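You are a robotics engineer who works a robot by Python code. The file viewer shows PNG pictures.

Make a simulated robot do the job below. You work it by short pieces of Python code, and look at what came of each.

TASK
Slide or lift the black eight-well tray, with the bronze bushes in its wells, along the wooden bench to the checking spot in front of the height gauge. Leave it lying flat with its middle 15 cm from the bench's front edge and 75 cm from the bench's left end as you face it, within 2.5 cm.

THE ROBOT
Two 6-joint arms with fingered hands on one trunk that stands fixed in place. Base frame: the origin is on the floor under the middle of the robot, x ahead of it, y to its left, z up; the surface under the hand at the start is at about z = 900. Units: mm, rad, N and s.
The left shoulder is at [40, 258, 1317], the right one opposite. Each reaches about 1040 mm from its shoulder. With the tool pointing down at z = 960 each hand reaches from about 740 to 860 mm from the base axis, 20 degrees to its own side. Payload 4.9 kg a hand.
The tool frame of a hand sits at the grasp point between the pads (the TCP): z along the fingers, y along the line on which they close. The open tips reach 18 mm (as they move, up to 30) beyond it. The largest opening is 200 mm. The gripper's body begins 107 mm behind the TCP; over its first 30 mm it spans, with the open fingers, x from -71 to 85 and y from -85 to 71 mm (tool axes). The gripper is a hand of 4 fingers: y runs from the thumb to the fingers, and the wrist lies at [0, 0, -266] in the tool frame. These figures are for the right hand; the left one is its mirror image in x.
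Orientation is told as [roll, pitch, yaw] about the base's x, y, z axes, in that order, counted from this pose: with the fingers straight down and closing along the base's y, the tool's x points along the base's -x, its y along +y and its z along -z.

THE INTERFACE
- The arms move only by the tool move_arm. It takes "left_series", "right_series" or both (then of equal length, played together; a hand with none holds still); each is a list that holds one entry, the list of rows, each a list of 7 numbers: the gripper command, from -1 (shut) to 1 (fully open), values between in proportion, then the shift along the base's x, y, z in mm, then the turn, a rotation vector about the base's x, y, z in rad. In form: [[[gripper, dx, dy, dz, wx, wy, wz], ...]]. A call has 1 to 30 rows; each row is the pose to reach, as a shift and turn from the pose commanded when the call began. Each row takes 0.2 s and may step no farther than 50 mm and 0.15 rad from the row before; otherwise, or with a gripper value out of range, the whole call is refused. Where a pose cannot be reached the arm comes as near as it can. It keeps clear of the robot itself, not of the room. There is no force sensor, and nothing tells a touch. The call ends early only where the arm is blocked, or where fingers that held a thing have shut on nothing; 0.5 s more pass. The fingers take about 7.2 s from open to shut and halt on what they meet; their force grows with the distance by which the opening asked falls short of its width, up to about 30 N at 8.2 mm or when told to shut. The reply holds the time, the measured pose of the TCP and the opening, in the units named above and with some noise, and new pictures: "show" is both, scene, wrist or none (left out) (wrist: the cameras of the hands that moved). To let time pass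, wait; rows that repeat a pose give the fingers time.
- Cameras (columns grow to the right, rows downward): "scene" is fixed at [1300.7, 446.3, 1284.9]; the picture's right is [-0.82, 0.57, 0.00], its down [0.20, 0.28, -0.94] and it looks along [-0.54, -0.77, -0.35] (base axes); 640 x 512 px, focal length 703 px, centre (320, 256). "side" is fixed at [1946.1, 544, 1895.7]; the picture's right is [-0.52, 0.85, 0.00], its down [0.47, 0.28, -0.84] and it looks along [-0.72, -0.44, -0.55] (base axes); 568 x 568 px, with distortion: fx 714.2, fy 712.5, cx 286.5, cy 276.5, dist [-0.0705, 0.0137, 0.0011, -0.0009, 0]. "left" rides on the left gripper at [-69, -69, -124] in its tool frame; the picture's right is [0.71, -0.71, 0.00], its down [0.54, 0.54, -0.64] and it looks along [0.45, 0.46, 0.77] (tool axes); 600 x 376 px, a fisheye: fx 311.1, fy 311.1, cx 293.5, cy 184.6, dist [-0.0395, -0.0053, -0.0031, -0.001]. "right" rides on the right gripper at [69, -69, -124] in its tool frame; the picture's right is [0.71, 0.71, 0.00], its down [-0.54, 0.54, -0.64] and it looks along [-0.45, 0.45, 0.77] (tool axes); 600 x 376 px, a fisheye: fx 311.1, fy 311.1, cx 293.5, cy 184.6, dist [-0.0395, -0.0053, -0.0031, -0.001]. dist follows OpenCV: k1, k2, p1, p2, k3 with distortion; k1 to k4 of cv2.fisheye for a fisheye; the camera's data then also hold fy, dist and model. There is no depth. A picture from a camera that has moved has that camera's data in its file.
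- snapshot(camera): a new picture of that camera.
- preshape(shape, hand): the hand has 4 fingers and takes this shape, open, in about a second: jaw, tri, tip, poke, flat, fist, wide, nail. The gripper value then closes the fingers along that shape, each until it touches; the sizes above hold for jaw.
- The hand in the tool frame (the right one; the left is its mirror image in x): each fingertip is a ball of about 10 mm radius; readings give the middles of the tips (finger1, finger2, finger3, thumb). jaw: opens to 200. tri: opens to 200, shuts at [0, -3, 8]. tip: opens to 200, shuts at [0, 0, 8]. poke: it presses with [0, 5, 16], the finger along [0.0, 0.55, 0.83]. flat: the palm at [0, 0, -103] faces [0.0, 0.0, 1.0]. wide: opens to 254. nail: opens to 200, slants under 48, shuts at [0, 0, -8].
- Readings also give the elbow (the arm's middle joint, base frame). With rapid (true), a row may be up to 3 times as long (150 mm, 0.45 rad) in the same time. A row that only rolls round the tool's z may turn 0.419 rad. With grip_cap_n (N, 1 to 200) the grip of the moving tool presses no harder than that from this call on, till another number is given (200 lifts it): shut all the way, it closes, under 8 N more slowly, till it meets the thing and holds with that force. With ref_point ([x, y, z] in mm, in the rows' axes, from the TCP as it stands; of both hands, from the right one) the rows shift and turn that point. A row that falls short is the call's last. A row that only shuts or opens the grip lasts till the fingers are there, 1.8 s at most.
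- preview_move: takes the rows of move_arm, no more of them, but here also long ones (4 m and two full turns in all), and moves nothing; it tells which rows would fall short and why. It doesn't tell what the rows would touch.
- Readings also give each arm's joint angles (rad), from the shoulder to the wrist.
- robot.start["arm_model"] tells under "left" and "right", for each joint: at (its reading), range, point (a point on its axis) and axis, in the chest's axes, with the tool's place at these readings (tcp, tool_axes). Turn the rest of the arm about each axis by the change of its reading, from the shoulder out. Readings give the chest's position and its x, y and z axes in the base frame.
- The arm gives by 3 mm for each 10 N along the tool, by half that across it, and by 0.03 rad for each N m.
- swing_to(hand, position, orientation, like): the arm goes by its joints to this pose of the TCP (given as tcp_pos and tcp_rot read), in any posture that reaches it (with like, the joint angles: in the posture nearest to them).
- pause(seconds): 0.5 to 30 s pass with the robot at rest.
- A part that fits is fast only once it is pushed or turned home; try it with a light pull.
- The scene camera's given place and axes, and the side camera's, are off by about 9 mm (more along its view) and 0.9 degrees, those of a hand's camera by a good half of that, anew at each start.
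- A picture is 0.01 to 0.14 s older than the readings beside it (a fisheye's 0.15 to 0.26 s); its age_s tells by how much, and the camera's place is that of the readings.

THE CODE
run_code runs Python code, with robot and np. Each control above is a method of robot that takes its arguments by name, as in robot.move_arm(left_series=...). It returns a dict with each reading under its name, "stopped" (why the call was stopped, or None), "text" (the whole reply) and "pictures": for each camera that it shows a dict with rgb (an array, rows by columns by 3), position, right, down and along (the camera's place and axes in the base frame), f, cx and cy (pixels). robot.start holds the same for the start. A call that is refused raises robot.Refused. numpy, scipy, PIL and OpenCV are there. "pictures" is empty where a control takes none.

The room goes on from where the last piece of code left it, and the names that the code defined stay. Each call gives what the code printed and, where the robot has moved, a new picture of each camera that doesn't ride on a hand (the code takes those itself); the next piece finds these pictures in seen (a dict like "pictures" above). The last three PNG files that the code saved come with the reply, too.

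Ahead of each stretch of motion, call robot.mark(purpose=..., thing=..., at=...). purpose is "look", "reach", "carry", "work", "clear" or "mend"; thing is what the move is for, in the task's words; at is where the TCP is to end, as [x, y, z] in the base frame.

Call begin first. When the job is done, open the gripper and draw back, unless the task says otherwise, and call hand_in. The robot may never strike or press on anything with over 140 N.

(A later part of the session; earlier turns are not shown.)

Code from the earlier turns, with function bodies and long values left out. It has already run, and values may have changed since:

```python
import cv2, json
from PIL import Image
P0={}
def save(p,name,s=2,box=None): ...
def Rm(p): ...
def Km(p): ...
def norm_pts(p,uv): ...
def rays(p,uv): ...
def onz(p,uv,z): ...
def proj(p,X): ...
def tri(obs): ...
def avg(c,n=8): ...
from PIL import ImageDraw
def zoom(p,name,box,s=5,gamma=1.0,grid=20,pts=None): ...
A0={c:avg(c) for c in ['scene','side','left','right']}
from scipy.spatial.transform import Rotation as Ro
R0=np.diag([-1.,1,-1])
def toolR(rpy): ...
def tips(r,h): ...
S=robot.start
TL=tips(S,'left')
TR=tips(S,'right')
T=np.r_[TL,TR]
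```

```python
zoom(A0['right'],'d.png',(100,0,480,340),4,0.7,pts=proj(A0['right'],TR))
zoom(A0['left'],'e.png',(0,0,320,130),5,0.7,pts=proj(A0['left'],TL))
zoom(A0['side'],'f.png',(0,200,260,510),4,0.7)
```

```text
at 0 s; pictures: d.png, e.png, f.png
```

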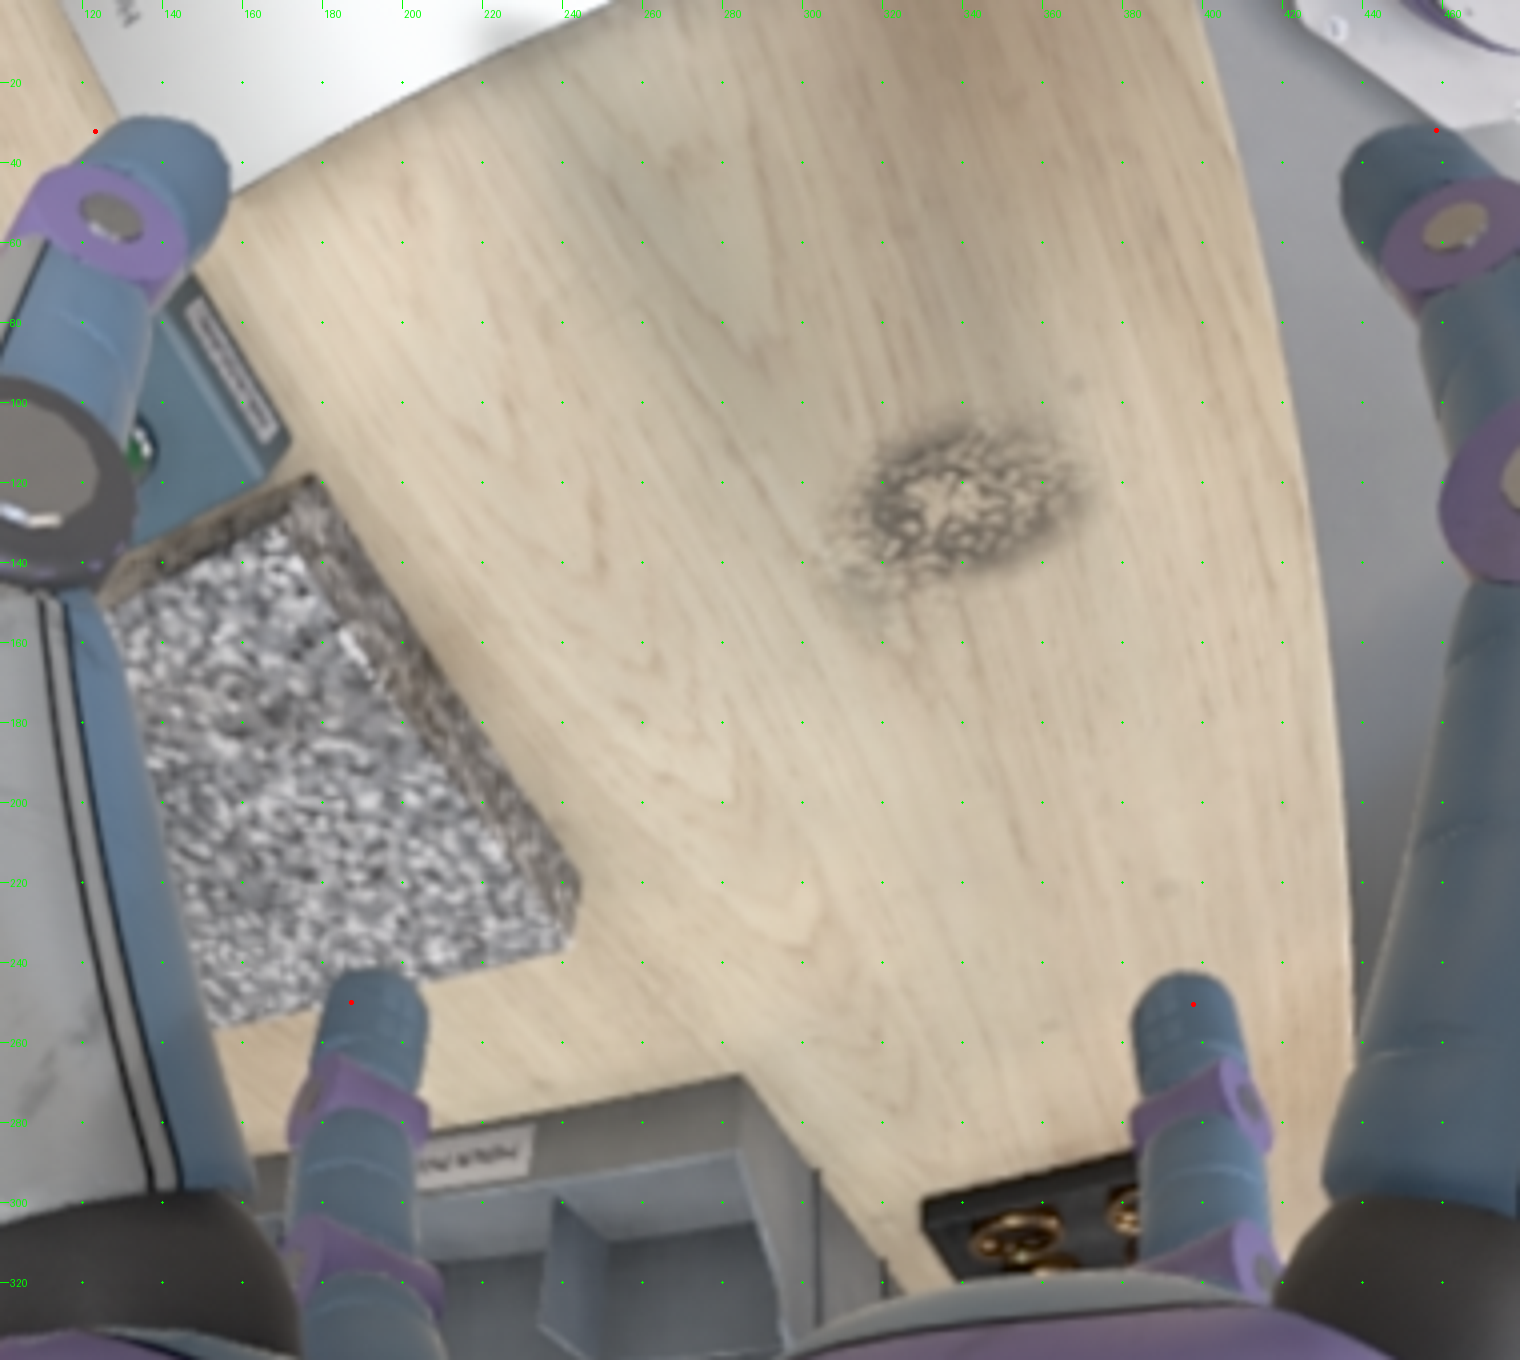

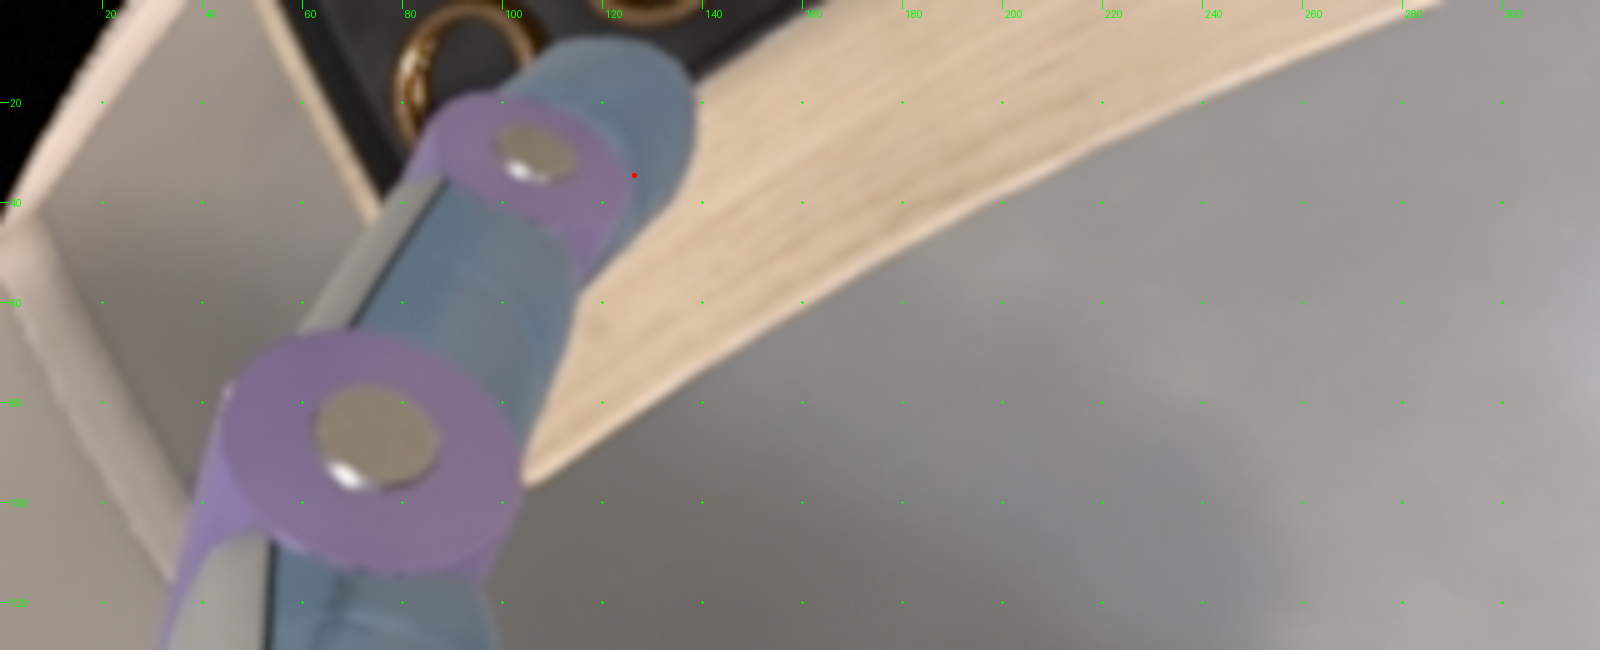

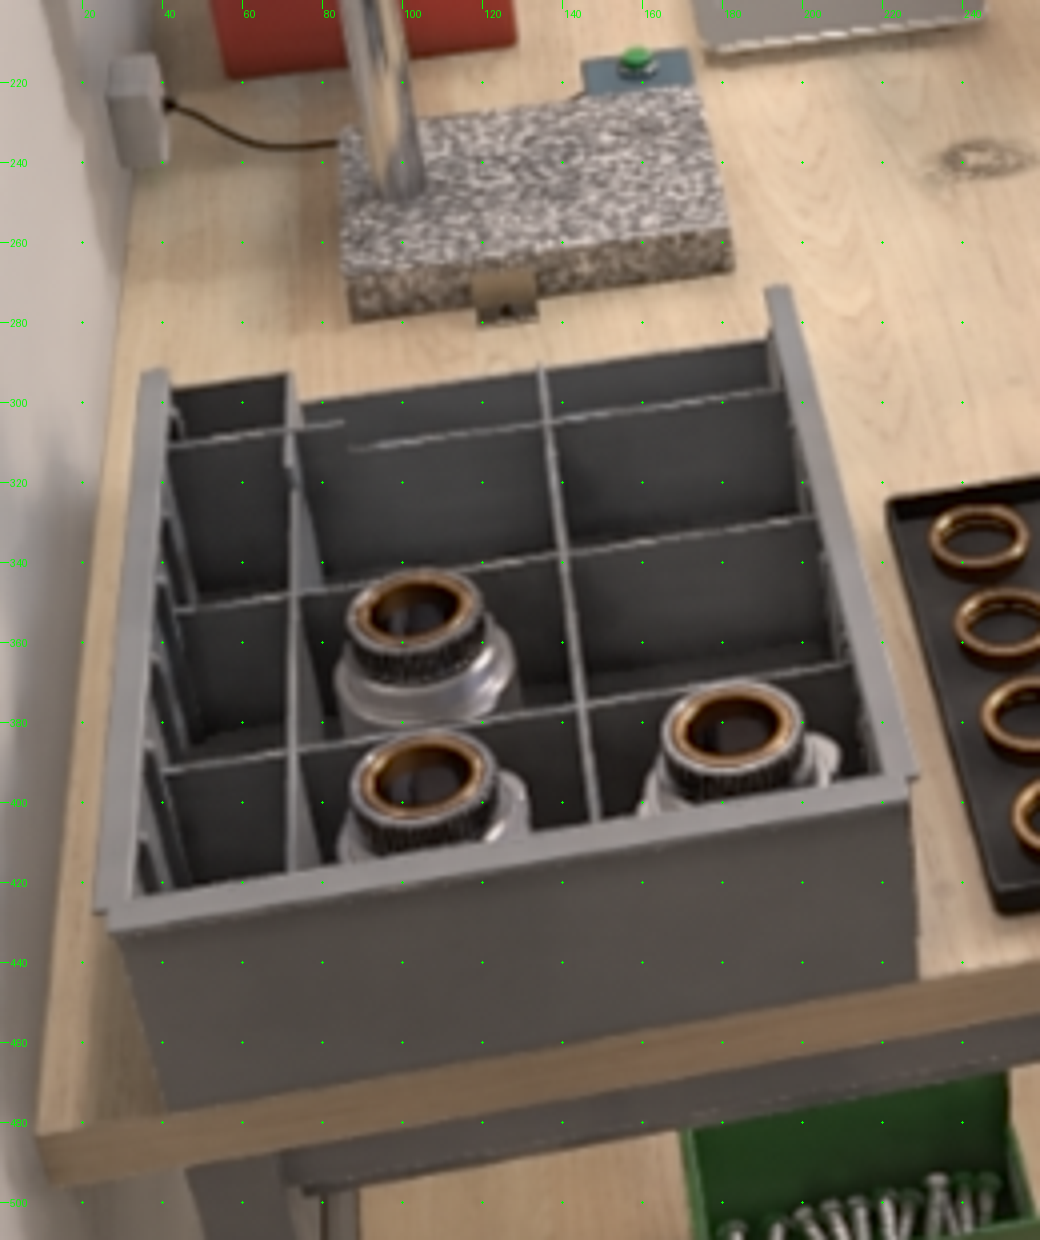

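```python
from scipy.optimize import least_squares
from scipy.ndimage import map_coordinates, gaussian_filter
def edge(p,uv,n,w=4,mode='rb'):
    a=np.asarray(p['rgb'],float); g=a[...,0]-a[...,2] if mode=='rb' else a[...,0]
    t=np.linspace(-w,w,16*w+1); n=np.array(n,float)/np.linalg.norm(n)
    v=map_coordinates(gaussian_filter(g,0.7),[uv[1]+t*n[1],uv[0]+t*n[0]],order=3,mode='nearest')
    i=np.argmax(np.abs(np.gradient(v))); return np.array(uv)+t[i]*n
front={'scene':[edge(A0['scene'],(443.5+ (511-y)*0.004,y),(1,0),mode='r') for y in (505,470,430,390,350,310)]+[(445.5,200),(445.7,120)],
 'side':[edge(A0['side'],q,(1,-.5),mode='r') for q in [(364,398),(350,369),(335,339),(311,290),(295,257),(279,222),(262,190)]],
 'right':[edge(A0['right'],q,(1,0),mode='r') for q in [(401,8),(413,60),(421,100),(428,140),(433,180),(437,220)]],
 'left':[edge(A0['left'],q,(.5,1),mode='r') for q in [(112,92),(140,73),(170,55),(200,39),(240,20),(275,5)]]}
leftend={'scene':[edge(A0['scene'],q,(0,1),mode='r') for q in [(100,494),(130,497),(170,501),(210,505),(240,508)]],
 'side':[edge(A0['side'],q,(0,1),mode='r') for q in [(368,419.5),(340,424.5),(300,432),(270,437),(235,443.5)]]+[(14,483)],
 'left':[(51,1),(61,20),(71,40)]}
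known={'scene':[(TL[0],(406.3,104.3)),(TL[1],(571.8,118.2)),(TL[2],(607.2,95.2)),(TL[3],(462.2,85.7)),(TR[0],(432,91.9)),(TR[2],(315.2,96.7)),(TR[3],(357,86.2))],
 'side':[(TL[0],(315.6,234.7)),(TL[1],(393,239.3)),(TR[0],(260.6,150.4)),(TR[1],(251,172.8)),(TR[2],(193,170.5)),(TR[3],(206.6,147.3))]}
rs=[(272.2,314.6),(338.7,319.3),(255.8,345.2),(328.5,351.2),(236.3,382.5),(316,389.5),(212.2,428.3),(300.7,436.6)]
rd=[(244.2,333.5),(279,328.3),(251.2,355),(287.2,349.3),(258.4,378),(296,372),(266.7,403),(305.5,396.4)]
pts={f'ring{i}':{'scene':rs[i],'side':rd[i]} for i in range(8)}
pts.update({'b_gFL':{'scene':(262.5,231.7),'side':(182.8,267),'right':(244.5,219.5)},
'gFLt':{'scene':(261.5,210.7),'side':(181.7,256.5),'right':(241,236)},
'gFRt':{'scene':(287,180),'side':(173,221),'right':(169,131)},
'gBLt':{'scene':(121.5,205),'side':(85,268)},
'b_crate':{'scene':(244,264),'right':(284.5,268)},
'b_rib':{'scene':(226.5,290),'right':(303.5,291.5)},
'b_red':{'scene':(249,174.7),'side':(128.5,210.3),'right':(60,63)},
'cratetop':{'scene':(226.5,195.3),'side':(196.8,271)},
'b_card':{'scene':(412.5,155.5),'side':(226,165.7)},
'b_card2':{'scene':(381,155),'side':(205.5,168.7)},
'btn':{'scene':(272.5,170.7),'side':(158.7,213)},
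})
cams=['scene','side','left','right']
def adj(p,x):
    q=dict(p); R=Rm(p); Rn=R@Ro.from_rotvec(x[3:]).as_matrix()
    q['position']=p['position']+R@x[:3]; q['right'],q['down'],q['along']=Rn.T; return q
names=list(pts)
X0=np.array([tri([(A0[c],uv) for c,uv in pts[n].items()])[0] for n in names])
def unpack(x): return {c:adj(A0[c],x[6*i:6*i+6]) for i,c in enumerate(cams)},x[24:28],x[28:].reshape(-1,3)
def linres(p,uv,O,d):
    n=np.cross(O-p['position'],d); n/=np.linalg.norm(n); return rays(p,uv)@n*p['f']
def res(x):
    C,b,X=unpack(x); r=[]
    for i,c in enumerate(cams):
        k=1 if i<2 else .6
        r+=list(x[6*i:6*i+3]/(np.array([5,5,8])*k)); r+=list(x[6*i+3:6*i+6]/(0.010*k))
    for c in known:
        for Xk,uv in known[c]: r+=list((proj(C[c],Xk)[0]-uv)/1.2)
    for n,Xn in zip(names,X):
        for c,uv in pts[n].items(): r+=list((proj(C[c],Xn)[0]-uv)/(0.5 if 'ring' in n else 0.9))
        if n.startswith('b_'): r.append((Xn[2]-b[2])/0.5)
    r+=list((X[:8,2]-X[:8,2].mean())/0.3)
    U=np.array([np.cos(b[3]),np.sin(b[3]),0]);V=np.array([-U[1],U[0],0])
    for c in front: r+=list(linres(C[c],front[c],b[:3],U)/0.8)
    for c in leftend: r+=list(linres(C[c],leftend[c],b[:3],V)/0.8)
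    r.append((b[2]-900)/8)
    return np.array(r)
x0=np.r_[np.zeros(24),988,163,900,np.radians(-135),X0.ravel()]
sol=least_squares(res,x0,x_scale='jac',loss='soft_l1')
C,b,X=unpack(sol.x)
np.set_printoptions(precision=3,suppress=True,linewidth=150)
print(sol.x[:24].reshape(4,6)); print(b,np.degrees(b[3])); print(np.round(sol.fun,1))
cov=np.linalg.inv(sol.jac.T@sol.jac); print(np.sqrt(np.diag(cov))[24:34])
O=b[:3].copy();U=np.array([np.cos(b[3]),np.sin(b[3]),0]);V=np.array([-U[1],U[0],0]);Z=np.array([0,0,1.])
B=np.stack([U,V,Z],1)
toB=lambda X:(np.asarray(X)-O)@B
frB=lambda q:O+np.asarray(q,float)@B.T
np.set_printoptions(precision=1)
for n,Xn in zip(names,X): print(n,Xn,toB(Xn))
print(toB(S['left_tcp_pos']),toB(S['right_tcp_pos']))
```

```text
[[-1.859 -0.464  6.295 -0.012 -0.004  0.003]
 [-0.684 -1.943  4.141  0.002 -0.008  0.001]
 [ 0.076  4.476  2.598 -0.006 -0.002  0.001]
 [-0.312 -0.726 -8.33   0.004  0.001 -0.002]]
[986.85  149.27  903.928  -2.346] -134.4212506977329
[-0.4 -0.1  0.8 -1.2 -0.4  0.3 -0.1 -0.4  0.5  0.2 -0.8  0.1  0.   1.5  0.5 -1.  -0.3  0.2 -0.1 -0.2 -1.7  0.7  0.1 -0.3  0.4 -0.3 -0.3  0.5 -0.4
 -0.2  0.5 -0.3  0.  -0.2  0.7  0.   0.2  0.1  0.6  0.1 -0.2  0.7 -0.7 -0.5 -0.8 -0.1  0.3 -0.5 -0.4 -0.   0.1 -0.1 -0.2  0.3  0.2  0.  -0.4  0.2
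  0.2  0.2 -0.4 -0.1  0.1 -0.1 -0.1  0.2 -0.1 -0.2  0.2  0.2  0.  -0.  -0.   0.  -0.  -0.3  0.2  0.5 -0.1 -0.1  0.2  0.1 -0.1 -0.2  0.1  0.2  0.
 -0.1 -0.  -0.1  0.4 -0.3 -1.1  0.3 -0.   0.4  1.2  1.  -0.3 -0.8  0.4  0.1 -0.1 -0.1  0.1 -0.2 -0.3  0.3 -0.1 -0.1 -0.1 -0.   0.1 -0.1  0.  -0.5
  0.8  0.3  0.6 -0.  -0.4  0.3 -0.   0.   0.  -0.  -0.3 -0.5  0.5  0.1 -0.1  0.4 -0.2 -0.5  0.4  0.   0.  -0.  -0.   0.   0.   0.   0.1  0.  -0.1
  0.  -0.1 -0.   0.  -0.2  0.4  0.   0.1  0.1  0.6  0.  -0.3 -0.5  0.  -0.2 -0.1 -0.2  0.1  0.   0.1 -0.1 -0.1 -0.1  0.1  0.6  0.  -0.1 -0.2 -0.2
 -0.3  0.7 -3.2  0.4  0.3  0.5 -0.4 -0.2 -0.8 -0.2  0.1 -0.7 -0.4  0.5  0.1  0.5]
[2.33  1.828 1.766 0.002 2.407 2.51  1.827 2.608 2.375 1.826]
ring0 [ 915.7 -211.3  920.9] [307.3 201.5  16.9]
ring1 [ 859.  -155.3  920.9] [307.  121.9  16.9]
ring2 [ 970.  -155.9  920.9] [229.7 201.6  17. ]
ring3 [913.4 -99.7 920.9] [229.2 121.8  16.9]
ring4 [1024.1 -100.6  920.8] [152.3 201.5  16.9]
ring5 [967.6 -44.6 920.9] [151.9 121.9  16.9]
ring6 [1078.3  -45.   920.8] [ 74.7 201.3  16.9]
ring7 [1021.5   10.3  920.8] [ 75.  122.   16.9]
b_gFL [ 746.3 -523.   903.9] [648.5 298.7  -0. ]
gFLt [ 746.2 -524.2  939.2] [649.4 299.5  35.2]
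gFRt [ 608.  -662.1  938.8] [844.7 297.4  34.9]
gBLt [ 920.2 -696.4  938.2] [650.6 544.3  34.3]
b_crate [ 842.6 -413.1  903.9] [502.6 290.6  -0. ]
b_rib [ 908.6 -342.3  903.9] [405.9 288.2   0. ]
b_red [ 580.8 -862.7  904.1] [1007.   418.3    0.1]
cratetop [ 898.2 -347.5 1032.7] [416.9 284.4 128.7]
b_card [ 163.9 -802.9  903.9] [1256.1   78.7   -0. ]
b_card2 [ 222.4 -848.6  903.9] [1247.8  152.4    0. ]
btn [ 606.9 -717.9  947.6] [885.3 335.6  43.7]
[307.9 -49.3 281.2] [853.4 135.2 207.5]
at 0 s; pictures: none, as the robot has not moved
```

```python
zb=O[2]
for n,a,c in [('far back',(244.5,295),(221,324)),('far front',(381.5,304),(293.5,313.3)),('near back',(142,451),(248,422)),('near front',(347,474),(333.5,406))]:
    Xc,e=tri([(C['scene'],a),(C['side'],c)]); print(n,toB(Xc),e)
def onplane(p,uv,axis,val):
    d=rays(p,uv)@B; o=toB(p['position']); return o+d*((val-o[axis])/d[:,axis])[:,None]
print('near bottom',toB(onz(C['scene'],[(240,482.5)],zb)))
print('far wall',onplane(C['scene'],[(305,298.5),(305,300),(305,311.5)],0,347))
print('ring bottom',onplane(C['scene'],[(328,374),(316,416.5)],0,229.2-26),onplane(C['scene'],[(316,416.5)],0,152-26))
print('ring dia',toB(onz(C['scene'],[(287.7,389.5),(344.3,389.5)],zb+16)))
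for n,a,c in [('scale FL',(412,182),(246.5,203)),('scale BL',(304,178),(175,212)),('head',(222,12),(141,140)),('head2',(224,63),(143,168)),('disc',(216,101),(134,187))]:
    Xc,e=tri([(C['scene'],a),(C['side'],c)]); print(n,toB(Xc),e)
print('scale by wrist',toB(onz(C['right'],[(160,47),(200,24),(250,1)],zb+18)))
zoom(A0['scene'],'a.png',(230,280,400,380),8,0.45,grid=10)
print(frB([337,162,15]),frB([896,150,15]))
```

```text
far back [349.8 246.6  20.8] [array([ 0.2, -0.3]), array([-0.1,  0.2])]
far front [352.5  76.1  19. ] [array([-0.,  0.]), array([ 0., -0.])]
near back [ 30.6 247.8  19.3] [array([-0.1,  0.2]), array([ 0. , -0.1])]
near front [35.3 76.1 15.3] [array([ 0.5, -1.1]), array([-0.1,  0.5])]
near bottom [[ 28.5 163.9   0. ]]
far wall [[347.  169.5  22.3]
 [347.  169.5  20.2]
 [347.  169.7   4.6]]
ring bottom [[203.2 118.3   4.6]
 [203.2 131.3 -48.5]] [[126.  117.5   4. ]]
ring dia [[149.  149.2  16. ]
 [157.7  95.2  16. ]]
scale FL [946.2  68.2  13.4] [array([-1.2,  1. ]), array([ 0.7, -0.7])]
scale BL [936.7 284.6  16. ] [array([-0.8,  0.8]), array([ 0.4, -0.6])]
head [697.7 364.8 342.6] [array([-0.4,  0.4]), array([ 0.2, -0.3])]
head2 [707.7 368.3 264.7] [array([-0.1,  0.1]), array([ 0., -0.])]
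disc [743.6 396.2 198.7] [array([ 0.3, -0.3]), array([-0.2,  0.2])]
scale by wrist [[937.2 258.9  18. ]
 [937.8 205.4  18. ]
 [937.2 147.9  18. ]]
[ 866.7 -204.8  918.9] [ 466.8 -595.7  918.9]
at 0 s; pictures: a.png
```

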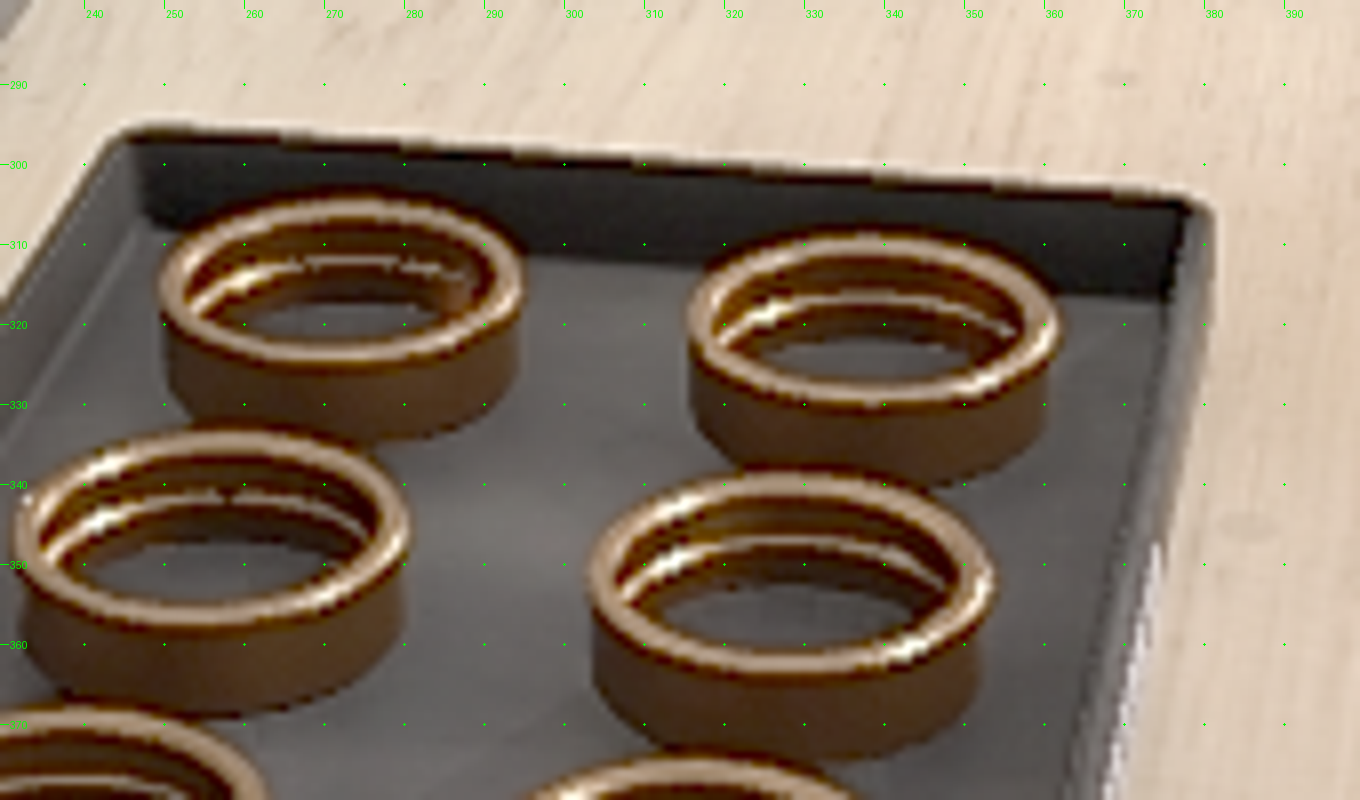

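```python
from scipy.spatial.transform import Slerp
def ori(yaw,tilt,az):
    # fingers lean toward azimuth az (base), by tilt
    a=np.radians(az); ax=np.cross([0,0,-1],[np.cos(a),np.sin(a),0])
    return Ro.from_rotvec(ax*np.radians(tilt)).as_matrix()@toolR([0,0,np.radians(yaw)])
p0=np.array(S['right_tcp_pos']);Rs=toolR(S['right_tcp_rot'])
def row(g,p,R,pc,Rc): return [g,*(np.array(p)-pc),*Ro.from_matrix(R@Rc.T).as_rotvec()]
for yaw,tilt,az in [(90,22,0),(110,22,0),(135,20,0),(110,18,0),(110,25,-15),(90,28,-10)]:
    R=ori(yaw,tilt,az)
    rows=[row(1,frB(q)-R@[0,0,8],R,p0,Rs) for q in [(332,162,80),(332,162,16),(600,150,16),(896,150,16),(890,150,150)]]
    r=robot.preview_move(right_series=[[list(map(float,x)) for x in rows]])
    print(yaw,tilt,az,'finger dir',np.round(100*(R@[0,.55,.83])@B),r['text'])
```

```text
90 22 0 finger dir [ 14. -14. -98.] right hand would fall short: row 1, 2, 3, 4, 5 (row 1: joint 2 at its end (1 is at the shoulder); short by 402.0 mm and 1.466 rad; no clear posture reaches the last pose from here; it does with the tool turned by [-0.349, 0.367, -0.14] rad about the base axes)
right fingertips at the last pose, as now bent (base frame): [[471.0, -700.0, 1054.0], [370.0, -591.0, 1013.0], [471.0, -482.0, 1054.0], [573.0, -591.0, 1096.0]]
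110 22 0 finger dir [ 25.   1. -96.] right hand would fall short: row 1, 2, 3, 4, 5 (row 1: joint 2 at its end (1 is at the shoulder); short by 407.0 mm and 1.745 rad; no clear posture reaches the last pose from here; it does with the tool turned by [-0.175, 0.489, -0.07] rad about the base axes)
right fingertips at the last pose, as now bent (base frame): [[506.0, -693.0, 1068.0], [376.0, -628.0, 1016.0], [437.0, -488.0, 1040.0], [567.0, -553.0, 1093.0]]
135 20 0 finger dir [ 33.  21. -91.] right hand would fall short: row 1, 2, 3, 4, 5 (row 1: joint 2 at its end (1 is at the shoulder); short by 412.0 mm and 2.094 rad; no clear posture reaches the last pose from here; it does with the tool turned by [-0.349, 0.367, -0.122] rad about the base axes)
right fingertips at the last pose, as now bent (base frame): [[544.0, -668.0, 1081.0], [399.0, -668.0, 1028.0], [399.0, -514.0, 1028.0], [544.0, -513.0, 1081.0]]
110 18 0 finger dir [ 30.  -4. -95.] right hand would fall short: row 1, 2, 3, 4, 5 (row 1: joint 2 at its end (1 is at the shoulder); short by 406.0 mm and 1.745 rad; no clear posture reaches the last pose from here; it does with the tool turned by [-0.454, 0.227, -0.14] rad about the base axes)
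right fingertips at the last pose, as now bent (base frame): [[507.0, -693.0, 1066.0], [374.0, -628.0, 1023.0], [436.0, -488.0, 1043.0], [570.0, -553.0, 1086.0]]
110 25 -15 finger dir [ 30.  10. -94.] right hand would fall short: row 1, 2, 3, 4, 5 (row 1: joint 2 at its end (1 is at the shoulder); short by 416.0 mm and 1.78 rad; no clear posture reaches the last pose from here; it does with the tool turned by [-0.436, 0.209, -0.227] rad about the base axes)
right fingertips at the last pose, as now bent (base frame): [[503.0, -691.0, 1081.0], [377.0, -630.0, 1017.0], [440.0, -490.0, 1028.0], [567.0, -551.0, 1093.0]]
90 28 -10 finger dir [ 13.  -2. -99.] right hand would fall short: row 1, 2, 3, 4, 5 (row 1: joint 2 at its end (1 is at the shoulder); short by 408.0 mm and 1.518 rad; no clear posture reaches the last pose from here; it does with the tool turned by [-0.314, 0.367, -0.209] rad about the base axes)
right fingertips at the last pose, as now bent (base frame): [[469.0, -699.0, 1063.0], [375.0, -593.0, 1004.0], [473.0, -482.0, 1045.0], [569.0, -588.0, 1105.0]]
at 0 s; pictures: scene, side
```

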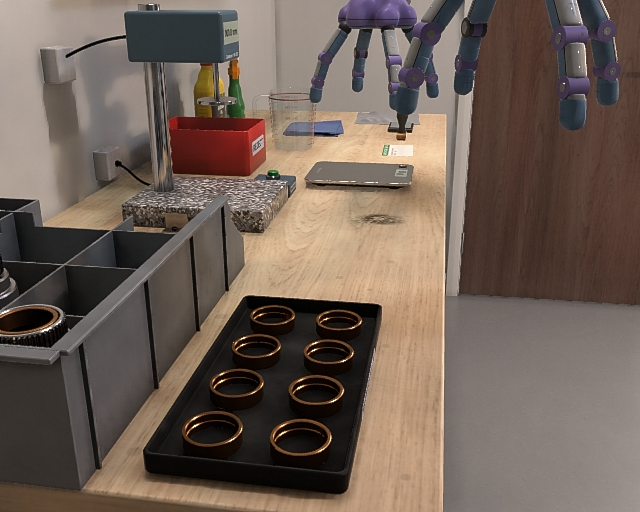

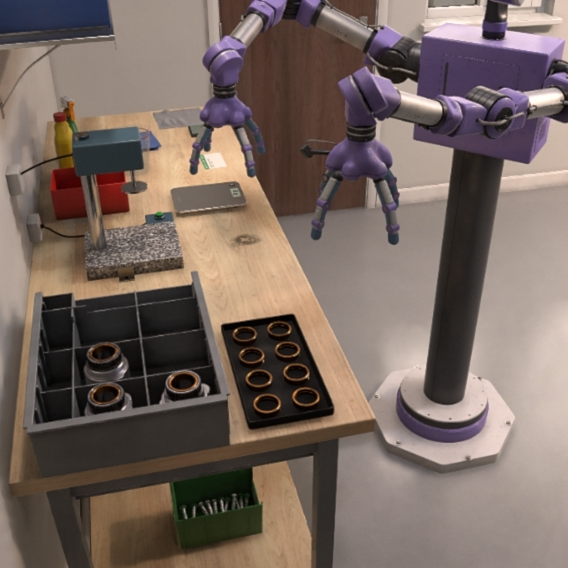

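```python
AM=S['arm_model'];CH=np.array([0,0,1317.])
def rod(a,t):
    K=np.array([[0,-a[2],a[1]],[a[2],0,-a[0]],[-a[1],a[0],0]]);return np.eye(3)+np.sin(t)*K+(1-np.cos(t))*K@K
ACT=[0,1,3,4,5,6]
MM={h:dict(at=np.array(AM[h]['at']),P=np.array(AM[h]['point']),A=np.array([np.array(a)/max(np.linalg.norm(a),1e-9) for a in AM[h]['axis']]),rg=np.array(AM[h]['range']),tcp=np.array(AM[h]['tcp']),R=np.array(AM[h]['tool_axes']).T) for h in AM}
def fk(h,q):
    m=MM[h];R=np.eye(3);t=np.zeros(3);Ps=[];As=[]
    for i in ACT:
        Ps.append(R@m['P'][i]+t+CH);As.append(R@m['A'][i])
        Ri=rod(m['A'][i],q[i]-m['at'][i]);t=t+R@(m['P'][i]-Ri@m['P'][i]);R=R@Ri
    return R@m['tcp']+t+CH,R@m['R'],np.array(Ps),np.array(As)
def ik(h,p,R,q0,it=60):
    q=np.array(q0,float);rg=MM[h]['rg']
    for k in range(it):
        pc,Rc,Ps,As=fk(h,q);e=np.r_[p-pc,300*Ro.from_matrix(R@Rc.T).as_rotvec()]
        n=np.linalg.norm(e)
        if n<.05:break
        J=np.r_[np.cross(As,pc-Ps).T,300*As.T]
        d=J.T@np.linalg.solve(J@J.T+25*np.eye(6),e);d*=min(1,.3/np.abs(d).max())
        q[ACT]+=d;q=np.clip(q,rg[:,0],rg[:,1])
    return q,n
rng=np.random.default_rng(0)
def allik(h,p,R,n=40):
    out=[];rg=MM[h]['rg']
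    for i in range(n):
        q,e=ik(h,p,R,rng.uniform(rg[:,0],rg[:,1]))
        if e<1 and not any(np.abs(q-o).max()<.05 for o in out):out.append(q)
    return out
np.set_printoptions(precision=2)
for h in ['right','left']:
  for yaw,tilt,az in [(90,22,0),(90,30,0),(60,45,-30)]:
    R=ori(yaw,tilt,az)
    for qb in [(332,162,16),(600,150,16),(896,150,16)]:
        print(h,yaw,tilt,az,qb)
        for q in allik(h,frB(qb)-R@[0,0,8],R,25): print('   ',q,np.round(fk(h,q)[2][2]))
```

```text
right 90 22 0 (332, 162, 16)
    [ 1.   -0.08  0.    0.73  0.41 -1.61 -2.6 ] [ 370. -227. 1143.]
    [ 1.   -0.08  0.    0.73  2.59  1.61 -0.42] [ 370. -227. 1143.]
right 90 22 0 (600, 150, 16)
    [ 0.41  0.35  0.    1.68  2.79  2.09 -0.67] [ 208. -387. 1008.]
right 90 22 0 (896, 150, 16)
right 90 30 0 (332, 162, 16)
    [ 0.85 -0.09  0.    0.96  0.36 -1.53 -2.64] [ 340. -224. 1095.]
    [ 0.85 -0.09  0.    0.96  2.6   1.53 -0.39] [ 340. -224. 1095.]
right 90 30 0 (600, 150, 16)
    [ 0.3   0.4   0.    1.78  0.98 -1.86 -2.47] [ 172. -403.  998.]
right 90 30 0 (896, 150, 16)
right 60 45 -30 (332, 162, 16)
    [ 0.75 -0.25  0.    0.99  2.08  1.34  0.35] [ 310. -166. 1074.]
    [ 0.75 -0.25  0.    0.99 -0.31 -1.34 -2.03] [ 310. -166. 1074.]
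right 60 45 -30 (600, 150, 16)
    [ 0.18  0.1   0.    1.87  0.21 -1.63 -2.15] [ 139. -296.  958.]
    [0.18 0.1  0.   1.87 2.37 1.63 0.01] [ 139. -296.  958.]
right 60 45 -30 (896, 150, 16)
left 90 22 0 (332, 162, 16)
left 90 22 0 (600, 150, 16)
left 90 22 0 (896, 150, 16)
left 90 30 0 (332, 162, 16)
left 90 30 0 (600, 150, 16)
left 90 30 0 (896, 150, 16)
left 60 45 -30 (332, 162, 16)
left 60 45 -30 (600, 150, 16)
left 60 45 -30 (896, 150, 16)
at 0 s; pictures: none, as the robot has not moved
```

```python
qs=MM['right']['at'].copy()
def segd(p,a,b):
    t=np.clip((p-a)@(b-a)/((b-a)@(b-a)),0,1);return np.linalg.norm(p-a-t*(b-a))
def showswing(qe,verbose=True):
    a=fk('right',qs)[0];bb=fk('right',qe)[0];dev=[];
    for t in np.linspace(0,1,11):
        p,R,Ps,As=fk('right',qs+(qe-qs)*t);dev.append(segd(p,a,bb))
        if verbose: print('     ',round(t,1),'tcp',np.round(toB(p)),'wrist',np.round(toB(Ps[4])),'elbow',np.round(toB(Ps[2])),round(dev[-1]))
    return max(dev)
for yaw,tilt,az,qb in [(150,22,0,(345,155,110)),(150,15,-30,(520,110,150))]:
    R=ori(yaw,tilt,az)
    for q in allik('right',frB(qb)-R@[0,0,8],R,30):
        print(yaw,tilt,az,qb,q);showswing(q)
print('pull')
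for yaw,tilt,az,qb in [(150,22,0,(332,162,16)),(150,18,0,(332,162,16)),(150,10,-30,(600,150,16)),(150,0,-60,(896,150,16)),(150,10,-80,(896,150,16)),(150,15,-60,(896,150,16)),(150,10,-80,(890,150,150))]:
    R=ori(yaw,tilt,az)
    for q in allik('right',frB(qb)-R@[0,0,8],R,30): print(yaw,tilt,az,qb,q,np.round(toB(fk('right',q)[2][2])))
print(toB(TL),toB(A0['left']['position']))
```

```text
150 22 0 (345, 155, 110) [ 1.02 -0.08  0.    0.94  0.55 -1.91  2.76]
      0.0 tcp [853. 135. 208.] wrist [853. 135. 474.] elbow [1154. -112.  562.] 0
      0.1 tcp [770. 191. 238.] wrist [899. 165. 469.] elbow [1187. -110.  494.] 70
      0.2 tcp [717. 260. 308.] wrist [933. 191. 447.] elbow [1198. -107.  421.] 172
      0.3 tcp [713. 336. 383.] wrist [947. 213. 411.] elbow [1184. -103.  349.] 279
      0.4 tcp [749. 412. 421.] wrist [935. 230. 368.] elbow [1147.  -97.  284.] 357
      0.5 tcp [788. 474. 398.] wrist [896. 242. 326.] elbow [1090.  -93.  231.] 392
      0.6 tcp [787. 506. 319.] wrist [829. 245. 293.] elbow [1018.  -93.  196.] 389
      0.7 tcp [724. 493. 218.] wrist [739. 235. 278.] elbow [937. -98. 180.] 355
      0.8 tcp [606. 426. 136.] wrist [634. 207. 284.] elbow [ 852. -112.  185.] 283
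      0.9 tcp [467. 307. 101.] wrist [523. 157. 313.] elbow [ 770. -137.  207.] 162
      1.0 tcp [347. 153. 117.] wrist [417.  82. 364.] elbow [ 698. -175.  245.] 0
150 22 0 (345, 155, 110) [ 1.02 -0.08  0.    0.94  2.46  1.91 -1.62]
      0.0 tcp [853. 135. 208.] wrist [853. 135. 474.] elbow [1154. -112.  562.] 0
      0.1 tcp [774.  78. 252.] wrist [899. 165. 469.] elbow [1187. -110.  494.] 82
      0.2 tcp [721.  54. 362.] wrist [933. 191. 447.] elbow [1198. -107.  421.] 194
      0.3 tcp [738.  71. 494.] wrist [947. 213. 411.] elbow [1184. -103.  349.] 309
      0.4 tcp [823. 127. 585.] wrist [935. 230. 368.] elbow [1147.  -97.  284.] 379
      0.5 tcp [931. 212. 588.] wrist [896. 242. 326.] elbow [1090.  -93.  231.] 395
      0.6 tcp [994. 305. 493.] wrist [829. 245. 293.] elbow [1018.  -93.  196.] 361
      0.7 tcp [957. 375. 339.] wrist [739. 235. 278.] elbow [937. -98. 180.] 293
      0.8 tcp [807. 386. 190.] wrist [634. 207. 284.] elbow [ 852. -112.  185.] 250
      0.9 tcp [580. 314. 107.] wrist [523. 157. 313.] elbow [ 770. -137.  207.] 177
      1.0 tcp [347. 153. 117.] wrist [417.  82. 364.] elbow [ 698. -175.  245.] 0
pull
150 22 0 (332, 162, 16) [ 1.   -0.08  0.    0.73  0.41 -1.61  2.64] [ 700. -177.  239.]
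150 22 0 (332, 162, 16) [ 1.   -0.08  0.    0.73  2.59  1.61 -1.46] [ 700. -177.  239.]
150 18 0 (332, 162, 16) [ 1.11 -0.08  0.    0.55  2.61  1.6  -1.45] [ 690. -163.  276.]
150 18 0 (332, 162, 16) [ 1.11 -0.08  0.    0.55  0.42 -1.6   2.64] [ 690. -163.  276.]
150 10 -30 (600, 150, 16) [ 0.58  0.23  0.    1.47  1.08 -2.45  2.98] [ 856. -169.  128.]
150 10 -30 (600, 150, 16) [ 0.58  0.23  0.    1.47  2.33  2.45 -2.05] [ 856. -169.  128.]
150 0 -60 (896, 150, 16) [-0.04  1.27  0.    1.7  -2.49  1.91 -1.54] [1188. -122.  300.]
150 0 -60 (896, 150, 16) [-0.04  1.27  0.    1.7   1.88 -1.91  2.83] [1188. -122.  300.]
150 0 -60 (896, 150, 16) [-0.52  1.88  0.    1.7   2.13 -1.19  2.57] [1149.  -82.  494.]
150 10 -80 (896, 150, 16) [-0.07  1.24  0.    1.82 -2.71  1.94 -1.45] [1189. -126.  291.]
150 10 -80 (896, 150, 16) [-0.07  1.24  0.    1.82  1.7  -1.94  2.96] [1189. -126.  291.]
150 10 -80 (896, 150, 16) [-0.52  1.9   0.    1.82 -1.93  1.19 -0.98] [1145.  -81.  500.]
150 10 -80 (890, 150, 150) [ 0.06  1.51  0.    1.87 -2.47  2.05 -1.45] [1196. -106.  392.]
150 10 -80 (890, 150, 150) [-0.02  1.63  0.    1.87  2.05 -1.88  3.  ] [1196. -107.  434.]
150 10 -80 (890, 150, 150) [-0.02  1.63  0.    1.87 -2.3   1.89 -1.35] [1197. -107.  433.]
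[[ 264.22   50.84  273.36]
 [ 207.03  -92.69  272.56]
 [ 352.98 -150.46  273.38]
 [ 409.55   -5.24  273.48]] [344.03  40.95 406.67]
at 0 s; pictures: none, as the robot has not moved
```

```python
hook=frB([332,162,16])
robot.mark(purpose="reach",thing="black eight-well tray",at=[float(x) for x in hook+[0,0,8]])
r=robot.preshape(shape='poke',hand='right');print(r['text']);rp=r
A1={c:avg(c,4) for c in ['scene','side','right']}
zoom(A1['scene'],'a.png',(290,0,460,130),7,0.7)
zoom(A1['side'],'b.png',(170,20,290,190),6,0.7)
save(A1['right'],'c.png')
for az in [20,30,45,60,75]:
    for tilt in [25,30,35,40,45,50]:
        R=ori(135,tilt,az);q,e=ik('right',hook-R@[0,0,8],R,[.8,.2,0,.9,-2.6,1.3,-1])
        if e<1: print(az,tilt,q)
```

```text
t: 1.6
left_tcp_pos: [736.1, -36.1, 1185.1]
left_tcp_rot: [-0.001, 0.001, -0.365]
left_grip_width: 199.8
left_shape: jaw
left_fingertips: [[-109.3, 0.1, 7.7], [-0.5, 109.8, 8.5], [110.7, -1.0, 7.9], [0.1, -110.8, 7.8]]
left_joint angles: [1.527, -0.403, 0.0, 0.419, 2.103, 2.545, -2.562]
left_elbow: [384.1, 109.4, 1334.8]
right_tcp_pos: [486.2, -555.0, 1111.5]
right_tcp_rot: [0.001, 0.0, -0.368]
right_grip_width: 0.0
right_shape: poke
right_fingertips: [[33.4, -0.3, -35.9], [-0.1, 30.2, -37.2], [-32.5, 0.6, -36.9], [-0.6, 4.5, 6.2]]
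right_joint angles: [-0.175, 2.005, 0.0, 1.772, -1.641, 1.569, 1.663]
right_elbow: [100.6, -596.2, 1467.9]
chest position: [-0.2, 0.5, 1317.3]
chest axes: [[1.0, 0.0, 0.0], [0.0, 1.0, 0.0], [0.0, 0.0, 1.0]]
45 45 [ 0.83  0.12  0.    0.87 -2.85  1.43 -1.35]
45 50 [ 0.79  0.14  0.    0.9  -2.72  1.36 -1.37]
60 40 [ 1.15  0.13  0.    0.33 -2.85  1.48 -1.48]
60 45 [ 1.1   0.15  0.    0.39 -2.74  1.47 -1.51]
60 50 [ 1.06  0.17  0.    0.4  -2.62  1.45 -1.56]
at 2 s; pictures: scene, side, a.png, b.png, c.png
```

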